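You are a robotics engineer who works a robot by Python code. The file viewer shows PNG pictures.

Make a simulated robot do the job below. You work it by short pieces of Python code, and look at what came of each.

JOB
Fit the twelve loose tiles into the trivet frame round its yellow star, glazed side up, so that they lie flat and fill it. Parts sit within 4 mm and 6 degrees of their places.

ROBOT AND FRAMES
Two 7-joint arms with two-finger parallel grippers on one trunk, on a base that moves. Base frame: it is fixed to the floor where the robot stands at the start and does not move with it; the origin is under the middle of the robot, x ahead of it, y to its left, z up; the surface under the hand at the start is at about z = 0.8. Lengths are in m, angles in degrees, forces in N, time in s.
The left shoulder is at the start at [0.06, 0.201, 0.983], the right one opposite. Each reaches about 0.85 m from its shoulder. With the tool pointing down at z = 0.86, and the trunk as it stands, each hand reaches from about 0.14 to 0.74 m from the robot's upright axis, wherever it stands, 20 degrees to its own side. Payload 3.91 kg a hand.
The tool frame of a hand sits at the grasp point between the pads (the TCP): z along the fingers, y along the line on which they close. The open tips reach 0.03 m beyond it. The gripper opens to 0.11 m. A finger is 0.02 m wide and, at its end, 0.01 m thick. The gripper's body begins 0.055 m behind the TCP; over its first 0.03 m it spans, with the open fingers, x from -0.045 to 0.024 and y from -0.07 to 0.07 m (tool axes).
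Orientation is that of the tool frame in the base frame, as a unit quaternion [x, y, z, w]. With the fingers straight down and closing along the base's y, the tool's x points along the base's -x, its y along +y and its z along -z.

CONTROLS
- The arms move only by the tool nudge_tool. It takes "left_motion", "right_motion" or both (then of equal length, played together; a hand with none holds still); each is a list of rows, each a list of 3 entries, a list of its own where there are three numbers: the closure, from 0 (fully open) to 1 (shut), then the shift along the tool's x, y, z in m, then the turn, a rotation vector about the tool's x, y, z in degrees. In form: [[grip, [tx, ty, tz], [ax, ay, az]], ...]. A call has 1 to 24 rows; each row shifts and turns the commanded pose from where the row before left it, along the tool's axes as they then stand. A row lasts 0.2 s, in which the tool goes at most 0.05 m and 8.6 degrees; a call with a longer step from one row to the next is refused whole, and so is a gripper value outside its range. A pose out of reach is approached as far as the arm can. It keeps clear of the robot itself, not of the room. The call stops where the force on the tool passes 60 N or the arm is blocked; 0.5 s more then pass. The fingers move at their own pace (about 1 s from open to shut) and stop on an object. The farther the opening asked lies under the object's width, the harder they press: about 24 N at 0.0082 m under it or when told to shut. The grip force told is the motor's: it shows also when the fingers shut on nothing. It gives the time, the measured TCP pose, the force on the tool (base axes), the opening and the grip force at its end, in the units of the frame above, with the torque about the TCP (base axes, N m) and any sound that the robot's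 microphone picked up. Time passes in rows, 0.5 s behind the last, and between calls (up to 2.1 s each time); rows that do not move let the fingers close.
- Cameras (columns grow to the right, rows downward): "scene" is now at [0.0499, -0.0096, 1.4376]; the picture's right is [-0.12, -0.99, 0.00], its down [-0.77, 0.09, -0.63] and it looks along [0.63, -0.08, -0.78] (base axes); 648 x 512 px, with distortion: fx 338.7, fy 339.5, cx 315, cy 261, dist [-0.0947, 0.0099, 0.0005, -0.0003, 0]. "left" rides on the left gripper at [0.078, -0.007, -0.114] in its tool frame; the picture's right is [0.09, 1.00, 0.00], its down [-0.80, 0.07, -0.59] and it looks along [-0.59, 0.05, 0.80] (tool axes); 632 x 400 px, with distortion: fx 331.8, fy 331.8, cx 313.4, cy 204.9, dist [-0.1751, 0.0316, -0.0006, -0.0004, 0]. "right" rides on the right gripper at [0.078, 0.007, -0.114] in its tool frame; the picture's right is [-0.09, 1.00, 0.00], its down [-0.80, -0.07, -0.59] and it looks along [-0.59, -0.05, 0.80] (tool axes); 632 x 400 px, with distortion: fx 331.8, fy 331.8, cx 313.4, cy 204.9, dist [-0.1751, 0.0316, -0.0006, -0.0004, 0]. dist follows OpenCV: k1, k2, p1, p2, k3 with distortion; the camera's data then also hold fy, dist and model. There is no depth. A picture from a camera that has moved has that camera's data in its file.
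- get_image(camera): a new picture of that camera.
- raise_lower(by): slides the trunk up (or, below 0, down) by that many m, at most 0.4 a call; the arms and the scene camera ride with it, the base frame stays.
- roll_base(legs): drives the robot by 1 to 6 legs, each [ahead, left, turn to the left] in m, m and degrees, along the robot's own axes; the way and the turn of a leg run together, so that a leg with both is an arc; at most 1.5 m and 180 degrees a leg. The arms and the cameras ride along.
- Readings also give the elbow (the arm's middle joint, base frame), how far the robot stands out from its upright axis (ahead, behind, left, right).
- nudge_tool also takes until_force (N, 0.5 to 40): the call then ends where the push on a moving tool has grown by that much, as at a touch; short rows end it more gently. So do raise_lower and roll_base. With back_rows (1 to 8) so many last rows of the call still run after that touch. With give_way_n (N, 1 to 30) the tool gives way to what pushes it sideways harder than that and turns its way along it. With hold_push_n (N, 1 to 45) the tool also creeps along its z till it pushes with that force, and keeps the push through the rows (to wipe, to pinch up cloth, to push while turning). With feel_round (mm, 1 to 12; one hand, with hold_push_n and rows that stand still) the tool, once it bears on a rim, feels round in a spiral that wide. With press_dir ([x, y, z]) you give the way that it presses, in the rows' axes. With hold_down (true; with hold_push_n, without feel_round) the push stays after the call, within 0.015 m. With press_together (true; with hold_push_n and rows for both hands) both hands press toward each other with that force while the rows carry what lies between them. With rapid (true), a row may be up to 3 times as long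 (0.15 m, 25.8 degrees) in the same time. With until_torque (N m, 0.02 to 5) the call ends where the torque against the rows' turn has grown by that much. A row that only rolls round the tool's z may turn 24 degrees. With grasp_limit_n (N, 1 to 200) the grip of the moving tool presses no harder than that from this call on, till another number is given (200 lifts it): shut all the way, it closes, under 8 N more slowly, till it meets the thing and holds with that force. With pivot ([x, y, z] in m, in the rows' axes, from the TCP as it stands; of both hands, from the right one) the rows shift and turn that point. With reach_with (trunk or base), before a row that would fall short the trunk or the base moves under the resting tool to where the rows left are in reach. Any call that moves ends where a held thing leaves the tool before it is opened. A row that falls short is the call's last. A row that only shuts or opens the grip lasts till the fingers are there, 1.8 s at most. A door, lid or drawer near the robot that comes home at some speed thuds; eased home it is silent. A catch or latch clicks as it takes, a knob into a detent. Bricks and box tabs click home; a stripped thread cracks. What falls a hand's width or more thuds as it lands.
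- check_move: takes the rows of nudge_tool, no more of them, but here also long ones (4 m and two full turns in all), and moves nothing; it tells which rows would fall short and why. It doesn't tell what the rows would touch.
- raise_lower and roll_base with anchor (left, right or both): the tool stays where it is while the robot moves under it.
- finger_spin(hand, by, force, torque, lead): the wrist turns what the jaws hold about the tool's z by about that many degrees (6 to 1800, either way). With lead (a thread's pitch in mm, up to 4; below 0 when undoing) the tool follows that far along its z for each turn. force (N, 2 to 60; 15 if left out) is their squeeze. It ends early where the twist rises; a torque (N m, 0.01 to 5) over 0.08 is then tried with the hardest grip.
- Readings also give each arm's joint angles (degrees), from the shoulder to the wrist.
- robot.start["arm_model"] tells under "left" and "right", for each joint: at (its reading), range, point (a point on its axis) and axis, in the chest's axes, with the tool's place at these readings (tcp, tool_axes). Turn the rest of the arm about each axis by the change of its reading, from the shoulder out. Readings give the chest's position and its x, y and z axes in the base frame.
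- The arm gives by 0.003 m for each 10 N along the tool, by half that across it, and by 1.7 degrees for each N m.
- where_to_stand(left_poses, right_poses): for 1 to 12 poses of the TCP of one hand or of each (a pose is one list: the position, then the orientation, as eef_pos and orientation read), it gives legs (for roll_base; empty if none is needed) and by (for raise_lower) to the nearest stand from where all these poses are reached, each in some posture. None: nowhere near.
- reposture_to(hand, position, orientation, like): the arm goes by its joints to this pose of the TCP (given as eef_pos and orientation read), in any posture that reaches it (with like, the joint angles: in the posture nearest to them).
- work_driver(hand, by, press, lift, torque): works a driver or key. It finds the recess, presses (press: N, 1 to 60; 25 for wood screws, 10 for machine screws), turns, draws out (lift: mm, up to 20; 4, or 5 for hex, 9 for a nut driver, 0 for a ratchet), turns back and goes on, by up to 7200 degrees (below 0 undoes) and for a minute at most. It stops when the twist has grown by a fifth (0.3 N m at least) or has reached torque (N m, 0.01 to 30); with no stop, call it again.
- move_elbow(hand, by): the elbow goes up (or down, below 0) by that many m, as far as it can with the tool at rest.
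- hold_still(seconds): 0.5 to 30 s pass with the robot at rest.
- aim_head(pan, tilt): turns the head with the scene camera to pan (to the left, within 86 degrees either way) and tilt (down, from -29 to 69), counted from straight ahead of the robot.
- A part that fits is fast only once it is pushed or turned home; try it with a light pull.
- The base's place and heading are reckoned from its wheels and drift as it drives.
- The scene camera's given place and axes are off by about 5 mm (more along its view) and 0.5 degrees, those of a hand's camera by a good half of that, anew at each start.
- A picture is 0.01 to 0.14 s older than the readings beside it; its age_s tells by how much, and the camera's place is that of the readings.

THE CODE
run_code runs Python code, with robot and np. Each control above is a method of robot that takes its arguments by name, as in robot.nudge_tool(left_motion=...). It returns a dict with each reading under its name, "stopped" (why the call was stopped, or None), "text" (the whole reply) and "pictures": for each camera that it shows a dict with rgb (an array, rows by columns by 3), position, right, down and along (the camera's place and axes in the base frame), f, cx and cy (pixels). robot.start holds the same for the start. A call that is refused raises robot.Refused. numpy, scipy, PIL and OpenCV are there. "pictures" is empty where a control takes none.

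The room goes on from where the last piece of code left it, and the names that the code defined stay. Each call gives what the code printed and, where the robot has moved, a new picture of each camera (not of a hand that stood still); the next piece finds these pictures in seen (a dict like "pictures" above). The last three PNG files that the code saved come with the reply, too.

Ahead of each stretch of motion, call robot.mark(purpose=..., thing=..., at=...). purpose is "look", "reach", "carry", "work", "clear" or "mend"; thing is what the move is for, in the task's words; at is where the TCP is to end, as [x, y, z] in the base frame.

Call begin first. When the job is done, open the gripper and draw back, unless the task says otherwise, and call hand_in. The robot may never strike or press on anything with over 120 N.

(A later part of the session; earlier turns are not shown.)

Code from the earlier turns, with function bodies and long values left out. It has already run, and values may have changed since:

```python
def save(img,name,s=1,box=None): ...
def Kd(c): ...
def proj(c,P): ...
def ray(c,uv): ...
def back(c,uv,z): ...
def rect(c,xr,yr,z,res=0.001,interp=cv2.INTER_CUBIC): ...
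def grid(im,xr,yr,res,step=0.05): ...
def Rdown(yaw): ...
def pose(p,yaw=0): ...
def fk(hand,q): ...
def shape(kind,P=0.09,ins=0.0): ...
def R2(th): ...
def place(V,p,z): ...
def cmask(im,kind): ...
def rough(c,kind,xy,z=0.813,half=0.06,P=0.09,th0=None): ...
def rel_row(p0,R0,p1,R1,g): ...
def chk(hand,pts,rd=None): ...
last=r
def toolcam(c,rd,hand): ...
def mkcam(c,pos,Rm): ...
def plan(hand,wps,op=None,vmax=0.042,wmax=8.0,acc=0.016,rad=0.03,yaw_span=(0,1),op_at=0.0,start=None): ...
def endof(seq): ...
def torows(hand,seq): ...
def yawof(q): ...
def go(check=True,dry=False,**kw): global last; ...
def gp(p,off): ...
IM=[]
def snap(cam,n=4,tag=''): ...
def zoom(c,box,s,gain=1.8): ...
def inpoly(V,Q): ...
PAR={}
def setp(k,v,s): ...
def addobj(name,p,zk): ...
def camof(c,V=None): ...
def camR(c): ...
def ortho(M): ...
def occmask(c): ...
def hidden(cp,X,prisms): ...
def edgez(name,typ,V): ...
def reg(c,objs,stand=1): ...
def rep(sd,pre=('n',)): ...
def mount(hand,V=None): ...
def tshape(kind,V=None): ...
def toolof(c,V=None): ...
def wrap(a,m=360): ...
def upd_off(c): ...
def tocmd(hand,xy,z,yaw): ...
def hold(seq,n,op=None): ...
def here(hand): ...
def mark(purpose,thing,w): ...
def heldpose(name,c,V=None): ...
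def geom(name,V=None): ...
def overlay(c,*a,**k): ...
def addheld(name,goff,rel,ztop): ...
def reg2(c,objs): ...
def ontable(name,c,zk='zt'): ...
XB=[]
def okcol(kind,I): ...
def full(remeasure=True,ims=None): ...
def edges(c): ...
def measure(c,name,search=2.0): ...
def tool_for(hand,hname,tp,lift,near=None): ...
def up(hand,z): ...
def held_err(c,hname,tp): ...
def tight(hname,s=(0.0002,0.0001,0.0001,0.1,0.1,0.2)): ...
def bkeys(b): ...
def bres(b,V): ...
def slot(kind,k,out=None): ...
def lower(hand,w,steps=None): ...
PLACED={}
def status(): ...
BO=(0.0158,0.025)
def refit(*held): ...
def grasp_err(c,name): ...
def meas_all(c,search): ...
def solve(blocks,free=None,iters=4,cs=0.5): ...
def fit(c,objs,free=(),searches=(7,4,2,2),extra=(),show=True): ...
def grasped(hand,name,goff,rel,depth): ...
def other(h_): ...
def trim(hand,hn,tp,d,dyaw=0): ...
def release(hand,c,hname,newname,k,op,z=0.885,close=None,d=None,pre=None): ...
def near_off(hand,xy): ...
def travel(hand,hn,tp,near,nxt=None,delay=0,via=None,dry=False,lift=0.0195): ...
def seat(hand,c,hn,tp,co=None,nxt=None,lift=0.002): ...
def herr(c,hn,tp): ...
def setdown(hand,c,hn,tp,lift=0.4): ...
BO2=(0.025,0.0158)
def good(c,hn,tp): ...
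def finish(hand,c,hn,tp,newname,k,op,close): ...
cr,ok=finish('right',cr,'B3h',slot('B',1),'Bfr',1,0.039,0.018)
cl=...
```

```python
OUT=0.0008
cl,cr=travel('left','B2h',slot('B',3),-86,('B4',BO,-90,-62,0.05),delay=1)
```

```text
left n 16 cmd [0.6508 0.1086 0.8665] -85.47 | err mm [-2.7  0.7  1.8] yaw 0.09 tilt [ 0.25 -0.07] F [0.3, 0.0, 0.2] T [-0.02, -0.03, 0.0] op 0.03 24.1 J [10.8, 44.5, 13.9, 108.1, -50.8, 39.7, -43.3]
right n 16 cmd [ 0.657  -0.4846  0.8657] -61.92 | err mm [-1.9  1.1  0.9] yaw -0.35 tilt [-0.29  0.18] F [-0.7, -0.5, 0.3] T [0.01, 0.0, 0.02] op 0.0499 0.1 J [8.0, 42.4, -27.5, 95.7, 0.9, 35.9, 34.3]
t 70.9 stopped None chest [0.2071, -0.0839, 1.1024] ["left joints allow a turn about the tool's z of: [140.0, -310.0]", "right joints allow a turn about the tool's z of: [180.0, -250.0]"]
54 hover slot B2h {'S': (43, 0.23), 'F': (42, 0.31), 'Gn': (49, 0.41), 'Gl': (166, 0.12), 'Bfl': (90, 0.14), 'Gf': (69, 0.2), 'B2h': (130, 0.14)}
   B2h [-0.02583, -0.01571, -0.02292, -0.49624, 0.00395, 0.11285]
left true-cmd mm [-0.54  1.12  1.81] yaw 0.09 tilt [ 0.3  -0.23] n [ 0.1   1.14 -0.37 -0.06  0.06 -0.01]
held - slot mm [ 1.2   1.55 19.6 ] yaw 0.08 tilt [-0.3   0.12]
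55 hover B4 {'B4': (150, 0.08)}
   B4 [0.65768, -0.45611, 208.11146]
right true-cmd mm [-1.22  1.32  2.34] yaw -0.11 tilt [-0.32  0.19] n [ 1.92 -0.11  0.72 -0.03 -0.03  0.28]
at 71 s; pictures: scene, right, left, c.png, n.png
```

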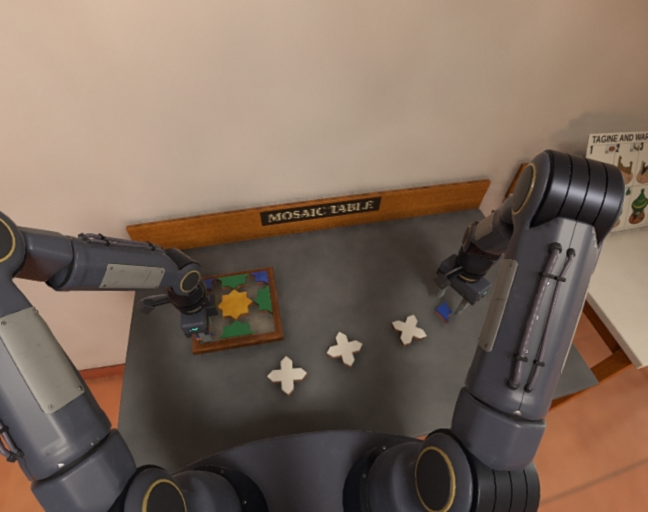

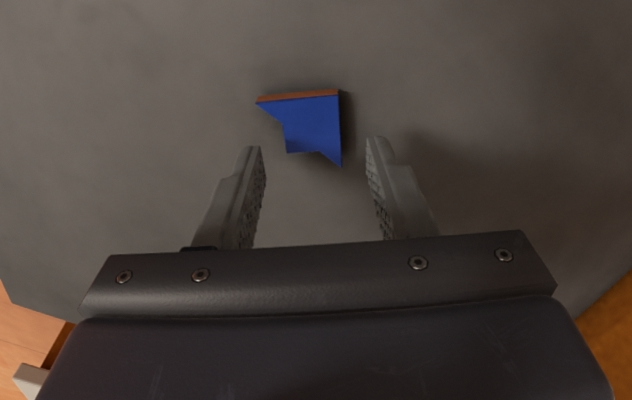

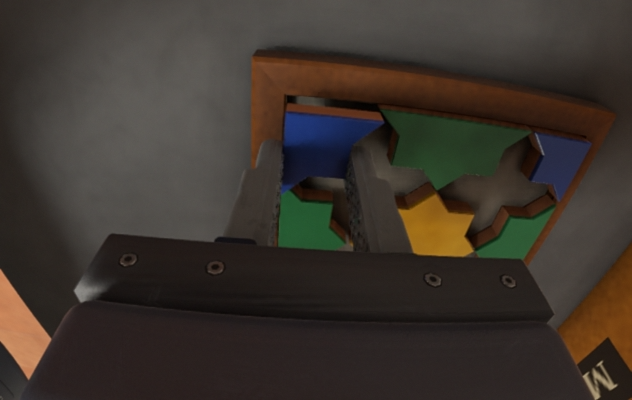

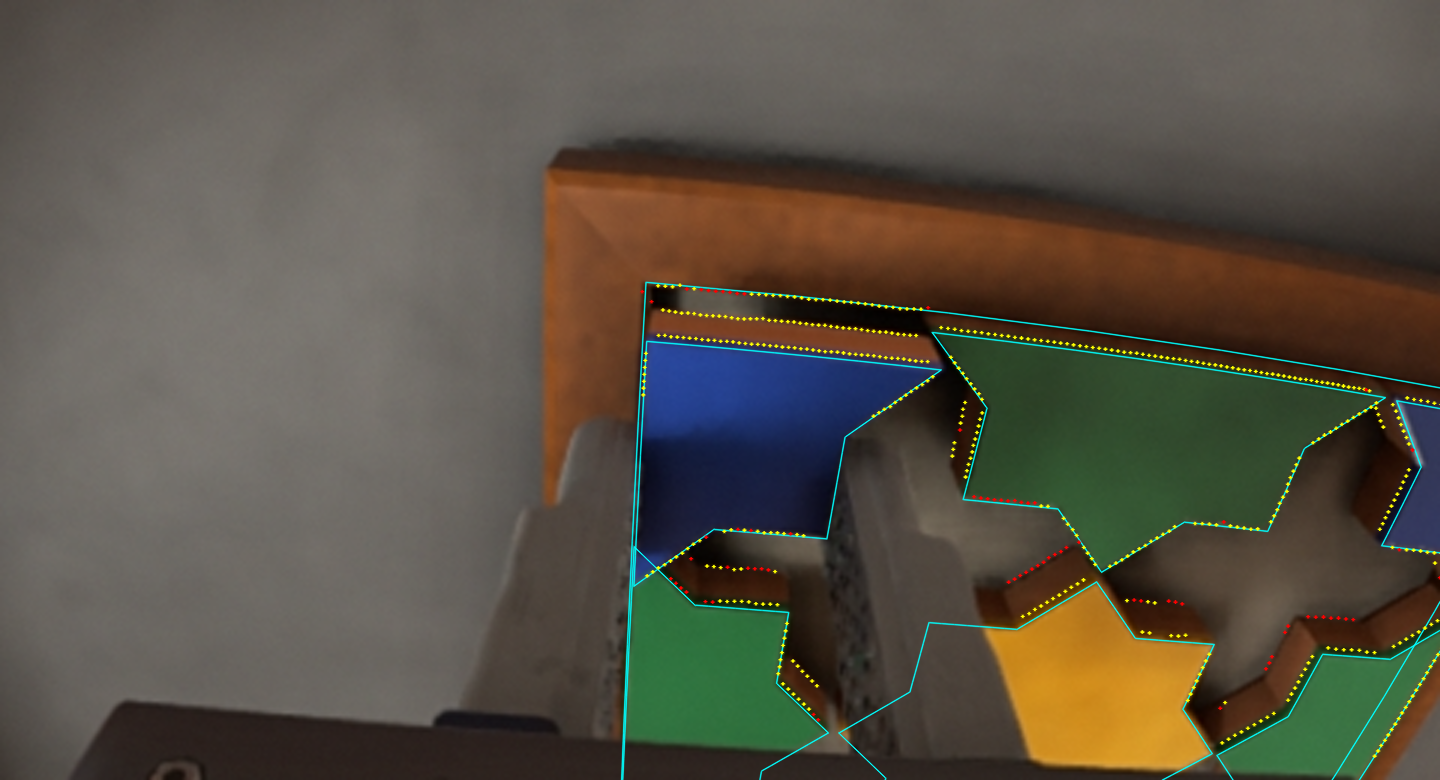

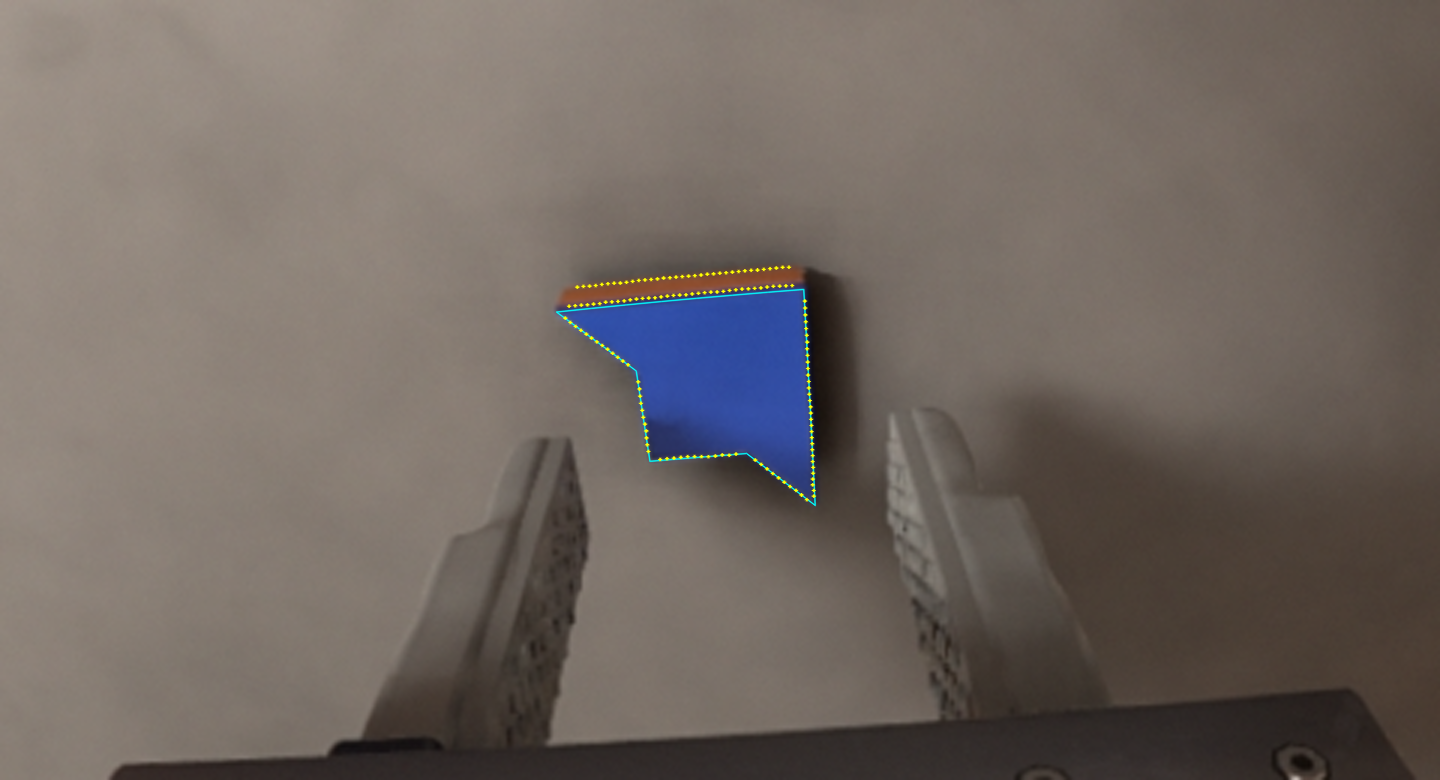

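```python
cl=seat('left',cl,'B2h',slot('B',3,0.0006),cr,('B4',BO,-90,0.0066),lift=0.0018)
cl,ok=finish('left',cl,'B2h',slot('B',3),'Bnl',3,0.039,0.018)
if ok: cr=grasped('right','B4',BO,-90,0.0068)
```

```text
{'P': [89.8], 'ins': [0.55, 0.57], 'fr': [90.62, 8.92], 'zs': [825.56], 'zt': [813.71], 'th': [12.87]}
B2h [-25.85 -15.69 -22.83  -0.5   -0.01   0.08]
left true-cmd mm [-0.49  1.05  1.8 ] yaw 0.1 tilt [ 0.29 -0.2 ] n [ 0.16  1.   -0.34 -0.02  0.08 -0.  ]
held - slot mm [ 1.04  1.7  19.73] yaw 0.08 tilt [-0.27  0.12]
Gn err in slot axes mm [-0.7  -0.02] yaw -0.17
Gl err in slot axes mm [-0.79  0.29] yaw -0.09
Bfl err in slot axes mm [-0.25 -0.41] yaw -0.09
Gr err in slot axes mm [-0.95 -0.39] yaw -0.15
Gf err in slot axes mm [0.17 0.17] yaw 0.19
Bfr err in slot axes mm [-0.25  0.22] yaw 0.33
right true-cmd mm [-1.42  1.26  2.48] yaw -0.12 tilt [-0.32  0.19] n [ 1.75 -0.16  0.87 -0.03 -0.02  0.27]
left n 10 cmd [0.6498 0.1068 0.8484] -85.55 | err mm [-1.9 -0.7  0.9] yaw 0.17 tilt [-0.25  0.07] F [0.7, -0.6, -0.4] T [0.0, 0.01, 0.01] op 0.03 24.6 J [10.3, 47.3, 12.3, 107.5, -52.4, 37.7, -41.9]
right n 10 cmd [ 0.6568 -0.487   0.8342] -61.79 | err mm [-0.4  1.5 -0.2] yaw 0.1 tilt [-0.24  0.27] F [-0.2, -0.3, 1.3] T [-0.05, -0.01, 0.0] op 0.0499 0.2 J [10.7, 46.7, -25.9, 94.5, 1.8, 32.4, 32.9]
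t 73.6 stopped None chest [0.2071, -0.0839, 1.1024] ["left joints allow a turn about the tool's z of: [140.0, -310.0]", "right joints allow a turn about the tool's z of: [180.0, -250.0]"]
56 seat B2h {'S': (29, 0.43), 'Gn': (50, 0.37), 'Gl': (181, 0.13), 'Bfl': (91, 0.1), 'Gf': (60, 0.11), 'B2h': (88, 0.22)}
   B2h [-0.02579, -0.01571, -0.02286, -0.52023, -0.01318, 0.39122]
left true-cmd mm [0.09 1.08 1.3 ] yaw 0.26 tilt [-0.15 -0.13] n [ 0.43  1.76 -1.05 -0.03 -0.01  0.05]
held - slot mm [ 0.44 -0.14  1.26] yaw 0.14 tilt [ 0.19 -0.26]
57 at B4 {'B4': (180, 0.13)}
   B4 [0.65752, -0.45622, 208.0822]
right true-cmd mm [-0.93  1.57  1.58] yaw 0.24 tilt [-0.32  0.21] n [ 0.55 -0.15 -0.4   0.01  0.02  0.12]
tcp in tile mm [15.22 24.95] yaw 90.37 depth 7.91
slot axes [0.34 0.61] [1.26 0.15]
left n 3 cmd [0.6493 0.107  0.8478] -85.65 | err mm [-1.4  1.7  1.9] yaw 0.27 tilt [-0.25  0.07] F [0.8, 1.0, 2.8] T [-0.03, 0.03, 0.03] op 0.03 23.7 J [10.3, 47.2, 12.3, 107.6, -52.5, 37.6, -41.7]
t 74.2 stopped None chest [0.2071, -0.0839, 1.1024] ["left joints allow a turn about the tool's z of: [140.0, -310.0]"]
58 trim B2h {'S': (23, 0.79), 'Gn': (48, 0.29), 'Gl': (164, 0.16), 'Bfl': (90, 0.15), 'Gf': (61, 0.13), 'B2h': (88, 0.35)}
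   B2h [-0.02583, -0.01561, -0.02288, -0.50485, -0.02663, 0.40489]
left true-cmd mm [-0.16  0.72  1.68] yaw 0.37 tilt [-0.07 -0.1 ] n [ 0.81  0.88 -0.71  0.   -0.08  0.11]
held - slot mm [-0.   -0.36  1.04] yaw 0.18 tilt [ 0.13 -0.3 ]
slot axes [ 0.36 -0.03] [1.04 0.18]
left n 5 cmd [0.6493 0.107  0.885 ] -85.65 | err mm [-1.7  0.6  1. ] yaw 0.27 tilt [-0.25  0.23] F [0.1, 0.4, -0.3] T [-0.02, -0.02, -0.02] op 0.0393 0.0 J [10.6, 42.2, 15.3, 108.1, -48.4, 42.4, -44.8]
right n 5 cmd [ 0.6568 -0.487   0.8342] -61.79 | err mm [-0.6  1.4 -0. ] yaw 0.1 tilt [-0.39  0.23] F [0.9, 0.1, -0.3] T [-0.02, -0.03, -0.04] op 0.0298 23.8 J [10.7, 46.7, -25.9, 94.5, 1.8, 32.5, 32.9]
t 76.6 stopped None chest [0.207, -0.0839, 1.1024] ["left joints allow a turn about the tool's z of: [140.0, -310.0]", "right joints allow a turn about the tool's z of: [180.0, -250.0]"]
59 after Bnl {'S': (55, 0.14), 'Gn': (101, 0.17), 'Gl': (154, 0.1), 'Bfl': (89, 0.07), 'Gf': (95, 0.09), 'Bnl': (113, 0.35)}
   Bnl [0.63161, 0.13208, -85.93801]
left true-cmd mm [0.17 0.93 1.29] yaw 0.31 tilt [-0.22 -0.15] n [-0.59  1.41 -0.86 -0.09  0.01  0.03]
Gn err in slot axes mm [-0.7  -0.02] yaw -0.17
Gl err in slot axes mm [-0.79  0.29] yaw -0.09
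Bfl err in slot axes mm [-0.25 -0.41] yaw -0.09
Gr err in slot axes mm [-0.95 -0.39] yaw -0.15
Gf err in slot axes mm [0.17 0.17] yaw 0.19
Bfr err in slot axes mm [-0.25  0.22] yaw 0.33
Bnl err in slot axes mm [-0.35 -0.65] yaw 0.03
60 grasp B4 {'B4h': (128, 0.15)}
   B4h [-0.02467, 0.01579, -0.02278, -90.41091, 0.17105, -0.26472]
right true-cmd mm [-1.64  1.38  2.19] yaw 0.1 tilt [-0.32  0.17] n [ 0.    0.   -0.14 -0.02 -0.04  0.  ]
at 77 s; pictures: scene, right, left, s.png, a.png
```

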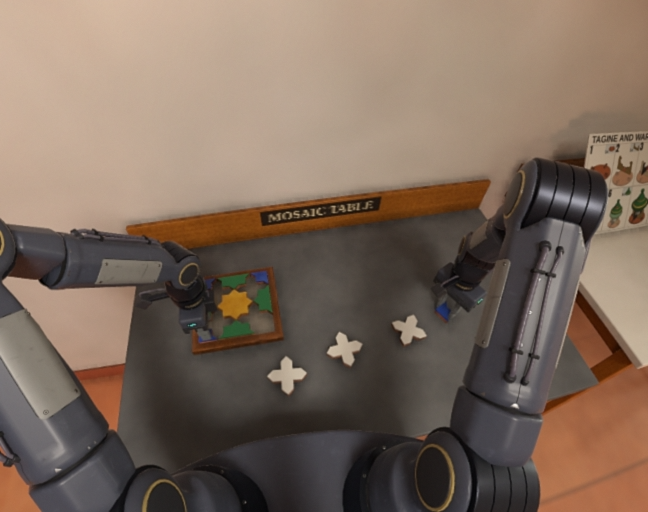

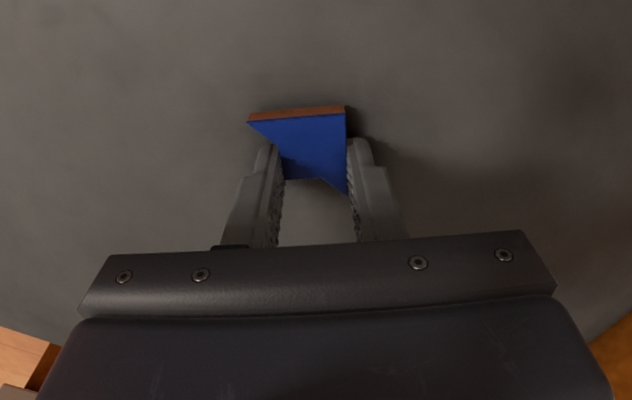

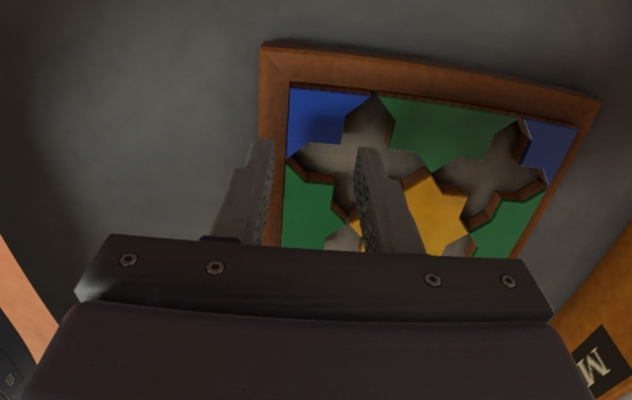

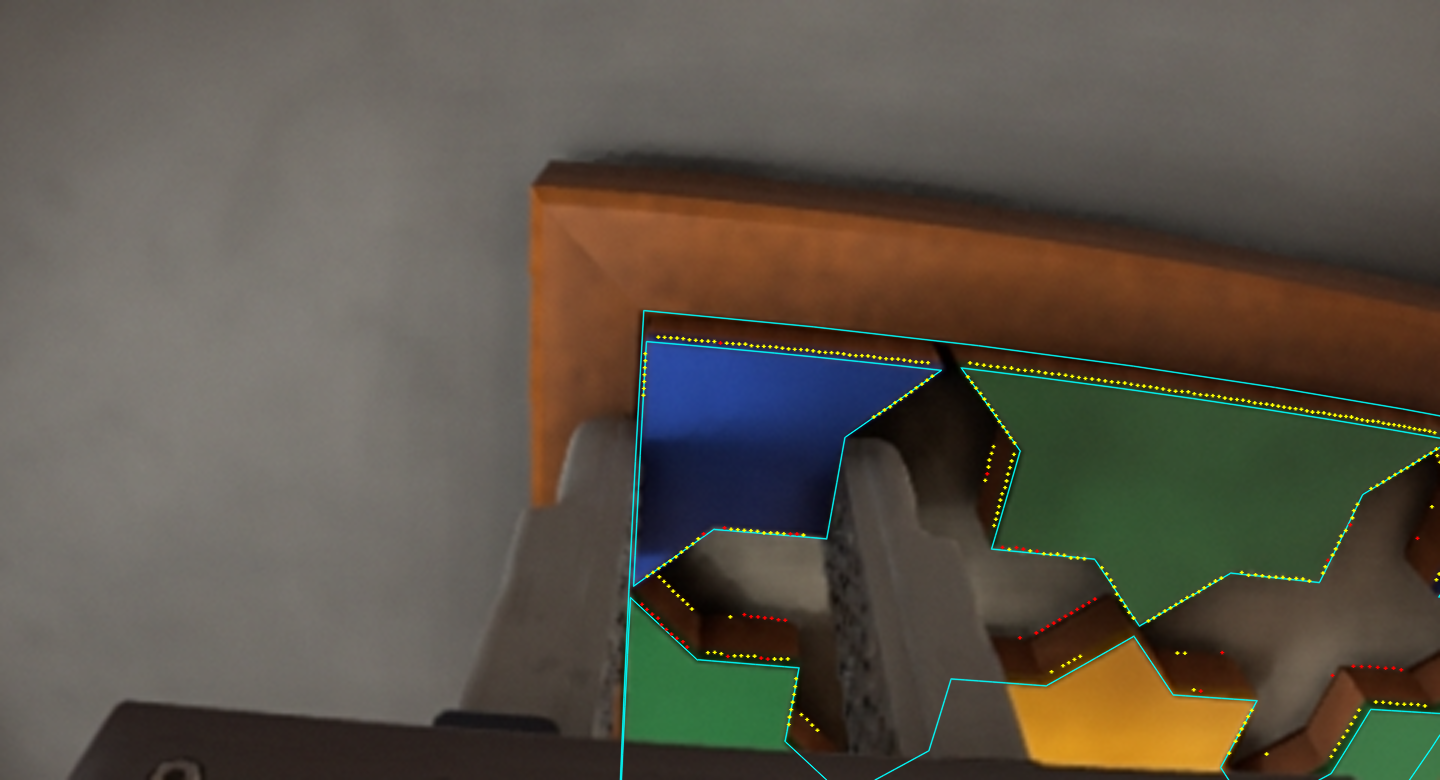

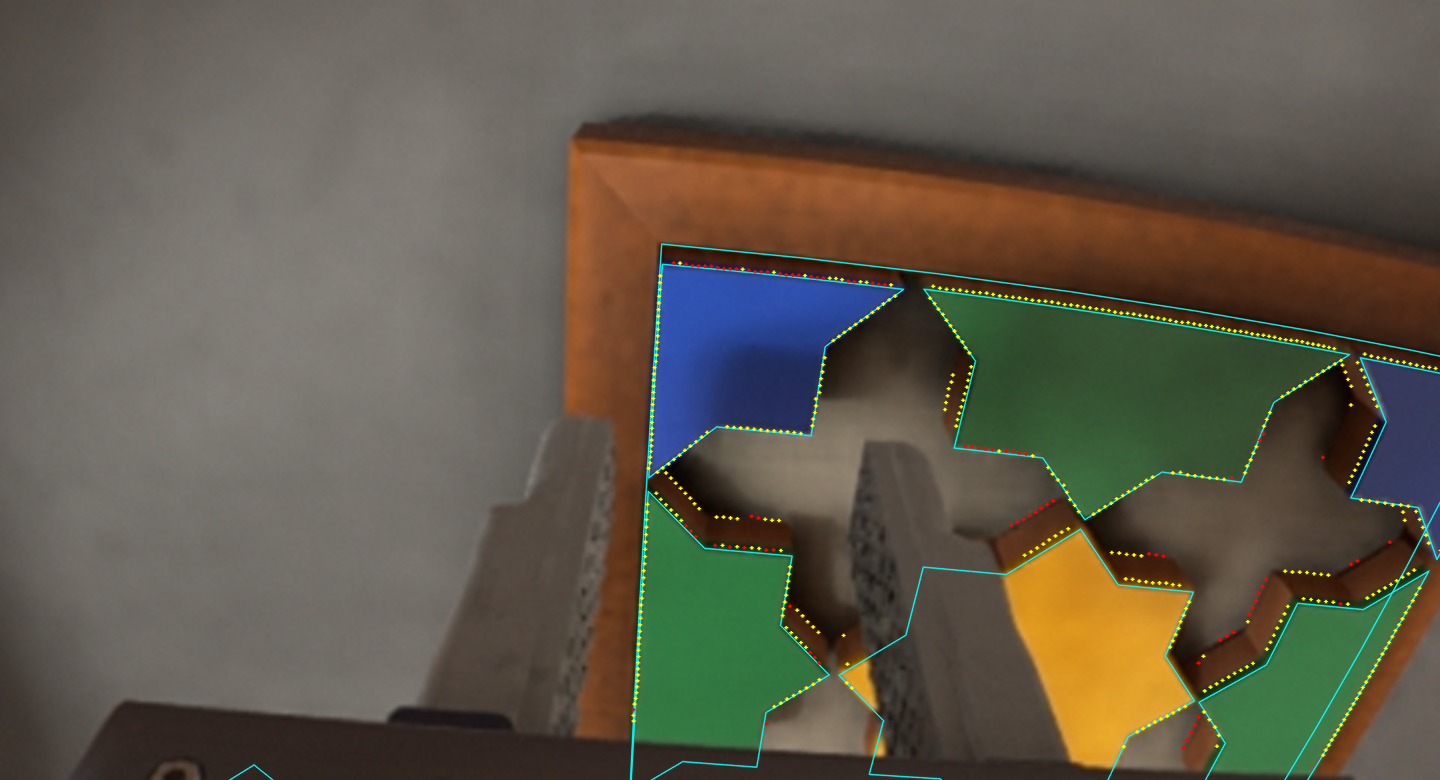

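```python
def samez(a,b): XB.append(dict(fun=lambda V:np.array([(toolof(a,V)[0][2]-toolof(b,V)[0][2])*1e3]),keys=['n%d'%a['id'],'n%d'%b['id']],sig=np.array([0.35])))
samez(IM[57],IM[60]); samez(IM[51],IM[53]); samez(IM[44],IM[47]); samez(IM[22],IM[24])
refit('B4h')
from scipy.optimize import linprog
def best_slot(k,at=None):
    tp=slot('C',k,0) if at is None else at; C=place(tshape('C'),tp,0)[:,:2]; A=[];b=[]
    for nm in ['S']+[n for n in PLACED if n[0]!='C']:
        G=geom(nm)[:,:2]
        for i in range(len(G)):
            a_,b_=G[i],G[(i+1)%len(G)]; e=(b_-a_)/np.linalg.norm(b_-a_); N=np.array([e[1],-e[0]])
            for j in range(16):
                if np.linalg.norm((C[j]+C[(j+1)%16])/2-(a_+b_)/2)<0.005:
                    for v in (C[j],C[(j+1)%16]):
                        r=(v-tp[:2])*1e3; A.append([-N[0],-N[1],-(N@[-r[1],r[0]])*np.pi/180,1]); b.append(N@(v-a_)*1e3)
    A=np.array(A); b=np.array(b)
    if at is not None: return b.min()
    from scipy.optimize import minimize
    x=minimize(lambda x:np.log(np.exp(-(b-A[:,:3]@x)*6).sum()),np.zeros(3)).x
    return tp+x*[1e-3,1e-3,1],(b-A[:,:3]@x).min(),len(b)
for k in (1,2,3): print(k,best_slot(k))
save(np.vstack([zoom(IM[0],(115,205,235,285),8,1.3),zoom(IM[1],(340,185,460,265),8,1.5)]),'b.png')
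```

```text
{'P': [89.79], 'ins': [0.55, 0.57], 'fr': [90.61, 8.9], 'zs': [825.63], 'zt': [813.77], 'th': [12.9]}
B4h [-24.78  15.78 -22.57 -90.39   0.22  -0.29]
1 (array([ 0.7761,  0.0066, 94.2214]), np.float64(0.6227355113058525), 32)
2 (array([  0.7698,   0.0967, 183.7554]), np.float64(0.8301261462823615), 32)
3 (array([  0.6799,   0.0903, 274.0884]), np.float64(1.256511794535875), 32)
at 77 s; pictures: b.png
```

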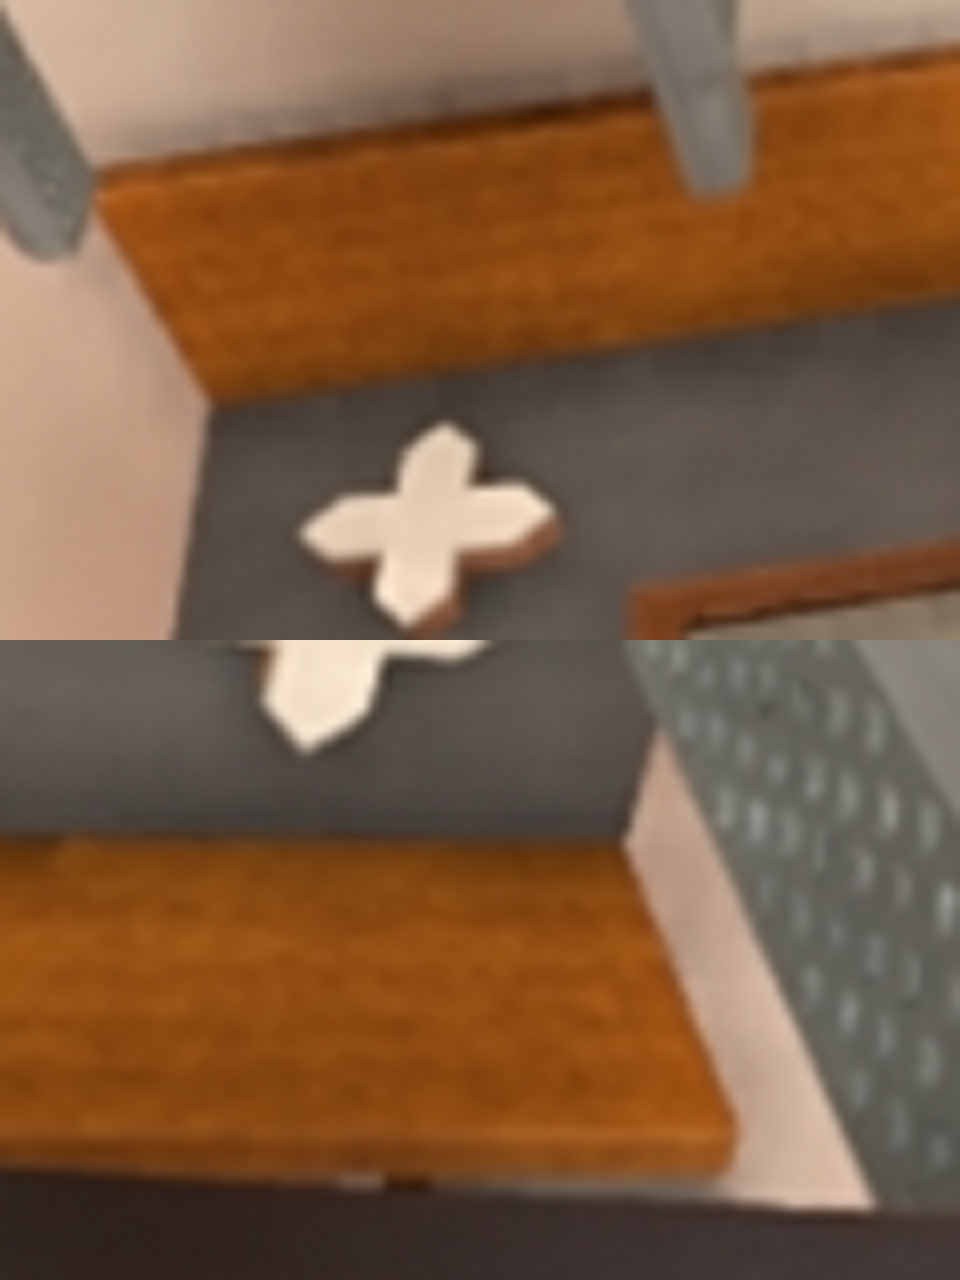

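```python
c1=camof(IM[1]); b0=back(c1,[[340+625/8,185+202/8],[340+300/8,185+198/8]],0.7995); print(b0)
v=ray(c1,[[340+738/8,185+490/8]])[0]; t=(b0[0,0]-c1['position'][0])/v[0]; print(c1['position']+v*t)
print(PAR['oC4'],PAR['oC1'],PAR['oC2'],PAR['oC3'])
```

```text
[[0.9444 0.3382 0.7995]
 [0.9509 0.2497 0.7995]]
[0.9444 0.3375 0.9107]
[ 0.8679  0.2403 89.5373] [ 0.5362 -0.0681 88.4091] [ 0.5826 -0.2071  7.817 ] [ 0.6118 -0.3725 58.205 ]
at 77 s; pictures: none, as the robot has not moved
```

```python
CO=(0,0.0245)
cr,cl=travel('right','B4h',slot('B',0),94,('C4',CO,90,0,0.045),delay=0)
```

```text
left n 24 cmd [0.8441 0.2413 0.8656] -0.49 | err mm [-1.4  1.1  0.5] yaw 0.14 tilt [-0.23  0.  ] F [0.3, 0.6, 0.4] T [0.02, 0.02, 0.02] op 0.0453 0.1 J [13.1, 64.6, 2.4, 50.2, -24.6, 63.1, -1.9]
right n 24 cmd [ 0.6587 -0.0245  0.867 ] 94.38 | err mm [-0.7  1.1 -0.9] yaw -0.25 tilt [-0.16 -0.01] F [-0.6, 0.2, -0.7] T [0.01, -0.02, 0.02] op 0.0298 24.0 J [-24.7, 63.1, 9.1, 87.9, -36.5, 46.1, -34.9]
t 82.3 stopped None chest [0.2091, -0.0812, 1.1034] ["left joints allow a turn about the tool's z of: [180.0, -190.0]", "right joints allow a turn about the tool's z of: [270.0, -150.0]"]
61 hover slot B4h {'C1': (194, 0.11), 'S': (41, 0.35), 'F': (42, 0.31), 'Gn': (61, 0.21), 'Gr': (168, 0.09), 'Gf': (83, 0.26), 'Bfr': (97, 0.09), 'B4h': (128, 0.13)}
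   B4h [-0.02487, 0.01587, -0.02254, -90.32133, 0.17347, -0.15811]
right true-cmd mm [-0.67 -0.59  0.85] yaw -0.25 tilt [-0.12 -0.04] n [ 0.52  0.06 -0.46  0.05 -0.01  0.02]
held - slot mm [-0.17 -2.81 19.69] yaw -0.22 tilt [ 0.3 -0.1]
62 hover C4 {'C4': (152, 0.12), 'Bfl': (102, 0.25), 'Gf': (58, 0.16)}
   C4 [0.86786, 0.24026, 89.48358]
left true-cmd mm [-2.   -0.33  1.23] yaw 0.15 tilt [-0.04  0.01] n [-0.15 -0.8  -0.1   0.07 -0.11 -0.05]
at 82 s; pictures: scene, right, left, c.png, n.png
```

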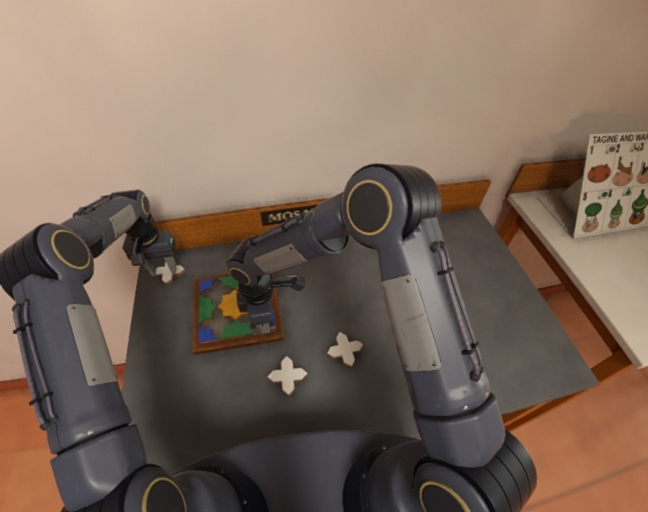

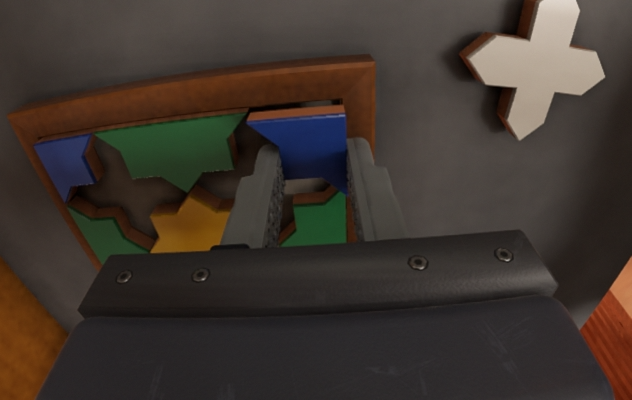

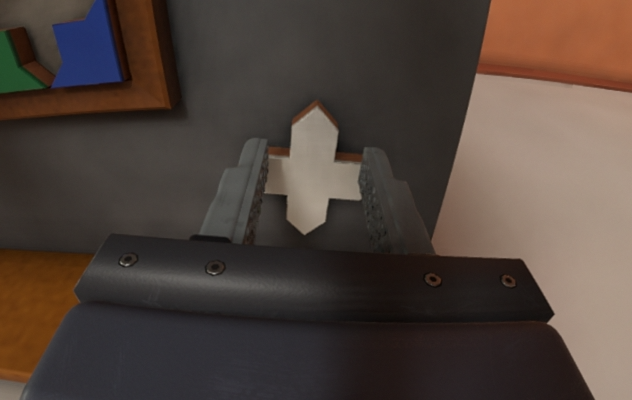

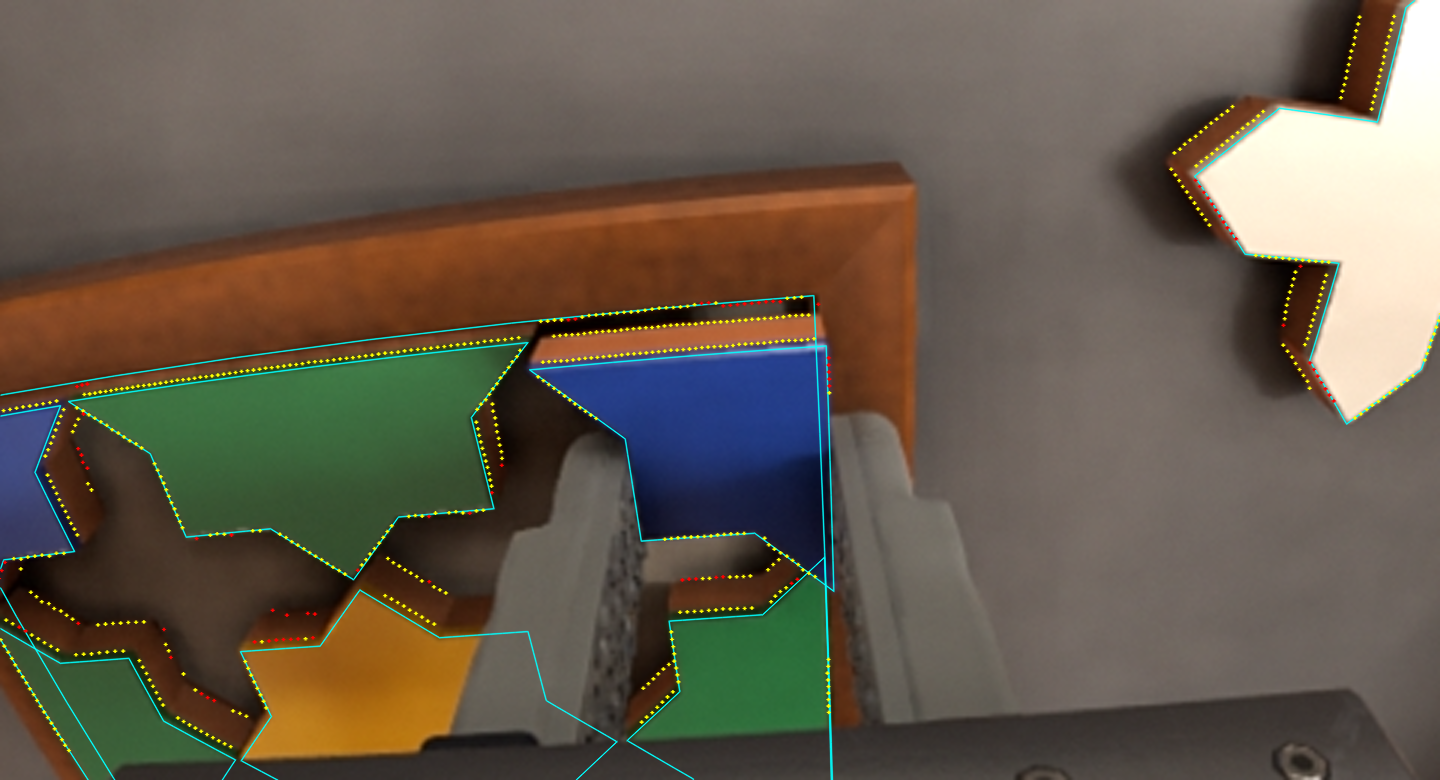

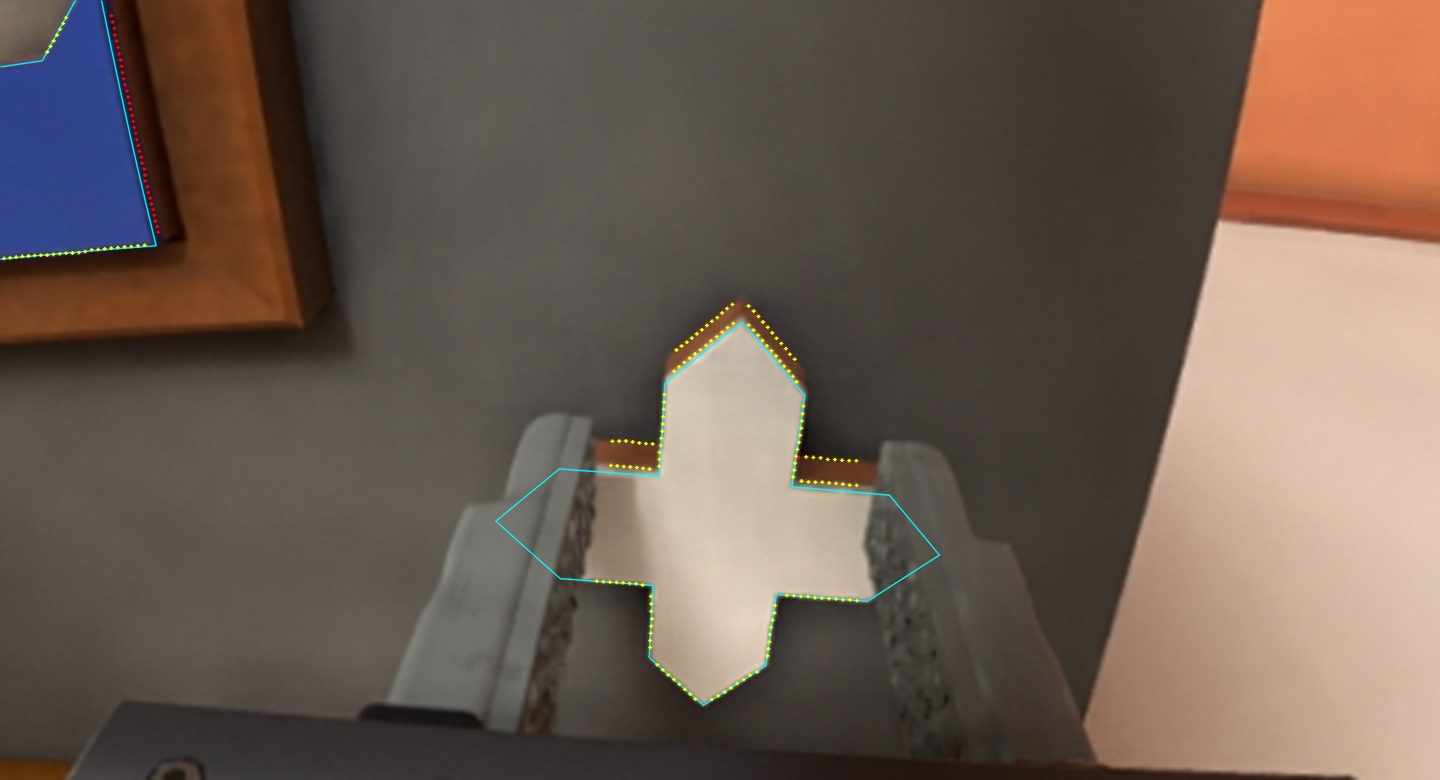

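```python
cr=seat('right',cr,'B4h',slot('B',0,0.0006),cl,('C4',CO,90,0.0051),lift=0.002)
cat=IM[-1]
cr,ok=finish('right',cr,'B4h',slot('B',0),'Bnr',0,0.039,0.012)
if ok:
    cl=grasped('left','C4',CO,90,0.0055); samez(cat,cl); save(overlay(cl,(70,0,550,260)),'l.png')
```

```text
{'P': [89.81], 'ins': [0.58, 0.57], 'fr': [90.57, 8.9], 'zs': [825.71], 'zt': [813.78], 'th': [12.92]}
B4h [-24.95  15.8  -22.36 -90.27   0.18  -0.18]
right true-cmd mm [-0.65 -0.57  0.92] yaw -0.22 tilt [-0.12 -0.05] n [ 0.58  0.1  -0.37  0.04 -0.01  0.05]
held - slot mm [-0.25 -3.09 19.88] yaw -0.14 tilt [ 0.32 -0.11]
Gn err in slot axes mm [-0.64 -0.04] yaw -0.17
Gl err in slot axes mm [-0.75  0.3 ] yaw -0.1
Bfl err in slot axes mm [-0.2  -0.31] yaw -0.14
Gr err in slot axes mm [-0.88 -0.4 ] yaw -0.14
Gf err in slot axes mm [0.24 0.19] yaw 0.19
Bfr err in slot axes mm [-0.21  0.32] yaw 0.27
Bnl err in slot axes mm [-0.34 -0.57] yaw 0.01
left true-cmd mm [-2.   -0.2   1.33] yaw 0.13 tilt [-0.08 -0.03] n [-0.07 -0.57  0.06  0.03 -0.07 -0.07]
left n 10 cmd [0.8454 0.2408 0.8369] -0.67 | err mm [-2.4 -0.2  1.3] yaw 0.21 tilt [-0.23  0.  ] F [-0.1, 0.5, -0.6] T [0.03, 0.02, 0.0] op 0.0453 0.2 J [13.7, 67.8, 2.1, 48.8, -24.7, 61.0, -1.9]
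right n 10 cmd [ 0.6589 -0.0214  0.8491] 94.53 | err mm [-2.4  1.5  1.1] yaw 0.09 tilt [-0.24 -0.09] F [2.6, 0.1, 0.7] T [0.02, -0.05, -0.05] op 0.0298 23.4 J [-24.9, 65.5, 8.5, 87.0, -37.2, 44.6, -34.6]
t 84.5 stopped None chest [0.2092, -0.0811, 1.1034] ["left joints allow a turn about the tool's z of: [180.0, -190.0]", "right joints allow a turn about the tool's z of: [270.0, -150.0]"]
63 seat B4h {'C1': (215, 0.1), 'S': (36, 0.18), 'Gn': (55, 0.39), 'Gr': (187, 0.09), 'Gf': (76, 0.27), 'Bfr': (98, 0.1), 'B4h': (87, 0.16)}
   B4h [-0.02496, 0.01587, -0.02234, -90.21312, 0.14445, -0.01683]
right true-cmd mm [-0.72  0.11  1.65] yaw 0.09 tilt [-0.07 -0.12] n [ 0.66 -0.3  -0.48 -0.01 -0.01 -0.03]
held - slot mm [-0.02  0.54  2.82] yaw 0.38 tilt [0.21 0.11]
64 at C4 {'C4': (139, 0.1), 'F': (37, 0.27), 'Bfl': (123, 0.15)}
   C4 [0.86788, 0.24036, 89.45848]
left true-cmd mm [-1.81 -0.64  1.56] yaw 0.27 tilt [-0.11 -0.08] n [ 0.71 -0.21  0.96 -0.04  0.   -0.07]
tcp in tile mm [-0.45 24.31] yaw -89.86 depth 5.27
slot axes [0.24 0.74] [2.82 0.38]
right n 3 cmd [ 0.6587 -0.022   0.847 ] 94.27 | err mm [-2.2  2.1  3.1] yaw 0.35 tilt [-0.16 -0.01] F [1.3, 1.3, 2.8] T [0.0, 0.05, -0.04] op 0.0298 24.0 J [-24.7, 65.5, 8.5, 86.9, -37.2, 44.6, -34.8]
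t 85.2 stopped None chest [0.209, -0.081, 1.1034] ["right joints allow a turn about the tool's z of: [270.0, -150.0]"]
65 trim B4h {'C1': (215, 0.1), 'S': (43, 0.34), 'Gn': (55, 0.42), 'Gr': (189, 0.09), 'Gf': (79, 0.31), 'Bfr': (99, 0.11), 'B4h': (87, 0.17)}
   B4h [-0.02496, 0.01587, -0.02235, -90.21309, 0.14589, -0.01606]
right true-cmd mm [-0.54  0.67  3.74] yaw 0.35 tilt [-0.13 -0.05] n [ 0.69 -0.28 -0.5  -0.02 -0.02 -0.03]
held - slot mm [0.18 0.74 2.77] yaw 0.36 tilt [0.27 0.05]
slot axes [0.24 0.73] [2.77 0.36]
at 85 s; pictures: scene, right, left, s.png
```

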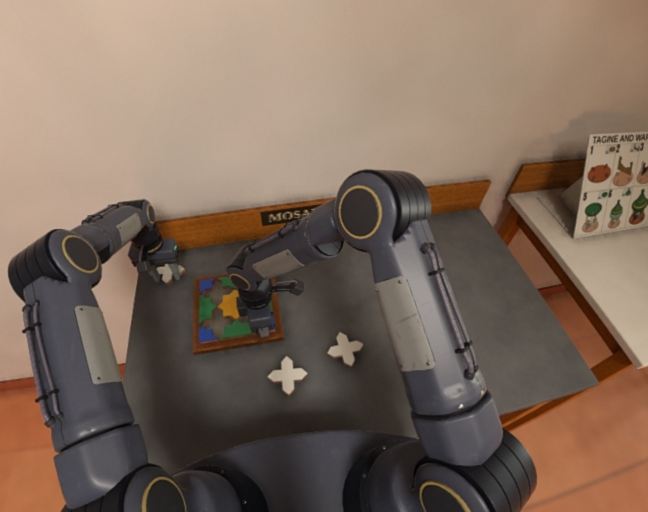

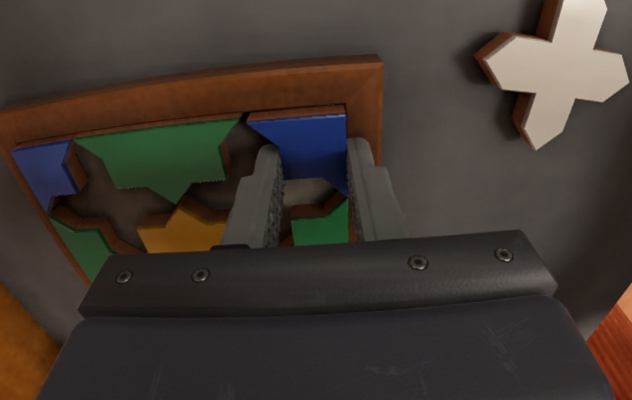

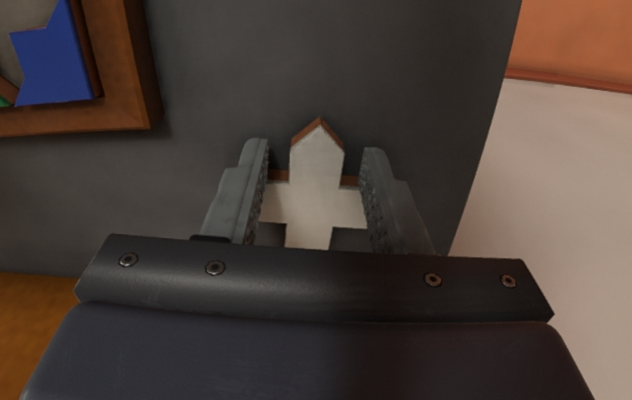

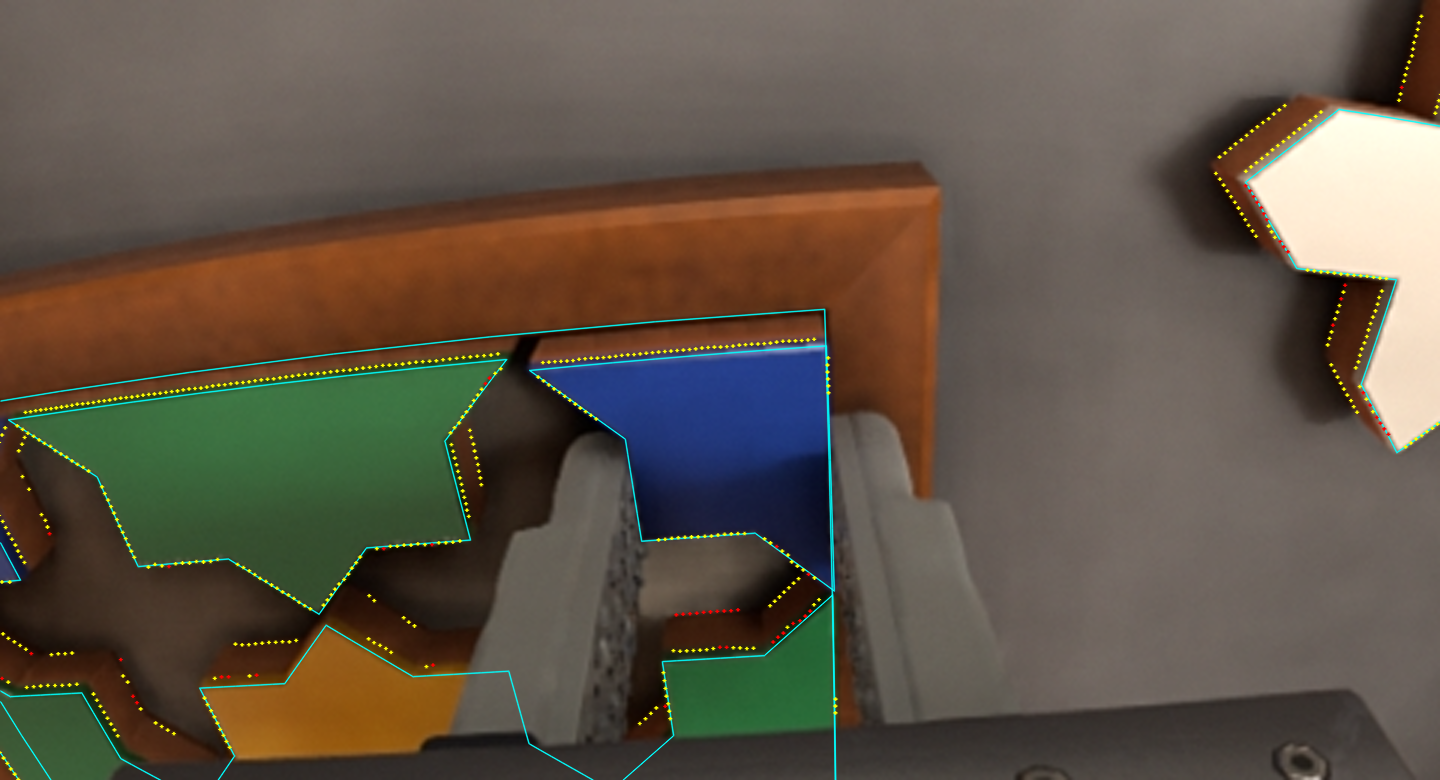

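```python
cr=trim('right','B4h',slot('B',0),[0.1,0.1,3.3]); good(cr,'B4h',slot('B',0))
save(np.hstack([zoom(cr,(225,45,400,245),4),zoom(IM[64],(0,0,175,200),4)]),'z.png')
```

```text
right n 3 cmd [ 0.6588 -0.0219  0.8503] 94.27 | err mm [-2.1  2.4  1. ] yaw 0.35 tilt [-0.08  0.08] F [1.2, 1.5, -2.6] T [0.04, -0.1, -0.07] op 0.0298 24.2 J [-24.8, 65.3, 8.5, 87.2, -37.3, 44.4, -34.6]
t 85.9 stopped None chest [0.2093, -0.081, 1.1033] ["right joints allow a turn about the tool's z of: [270.0, -150.0]"]
66 trim B4h {'C1': (216, 0.11), 'S': (46, 0.4), 'Gn': (55, 0.39), 'Gr': (186, 0.09), 'Gf': (74, 0.24), 'Bfr': (102, 0.09), 'B4h': (87, 0.16)}
   B4h [-0.02496, 0.01586, -0.02234, -90.21102, 0.14402, -0.02121]
right true-cmd mm [-0.67 -0.21  0.78] yaw 0.31 tilt [-0.01 -0.06] n [-0.3   0.16  0.35  0.04 -0.08 -0.08]
held - slot mm [ 0.19 -0.03  3.08] yaw 0.33 tilt [0.16 0.05]
slot axes [ 0.19 -0.05] [3.08 0.33]
at 86 s; pictures: scene, z.png
```

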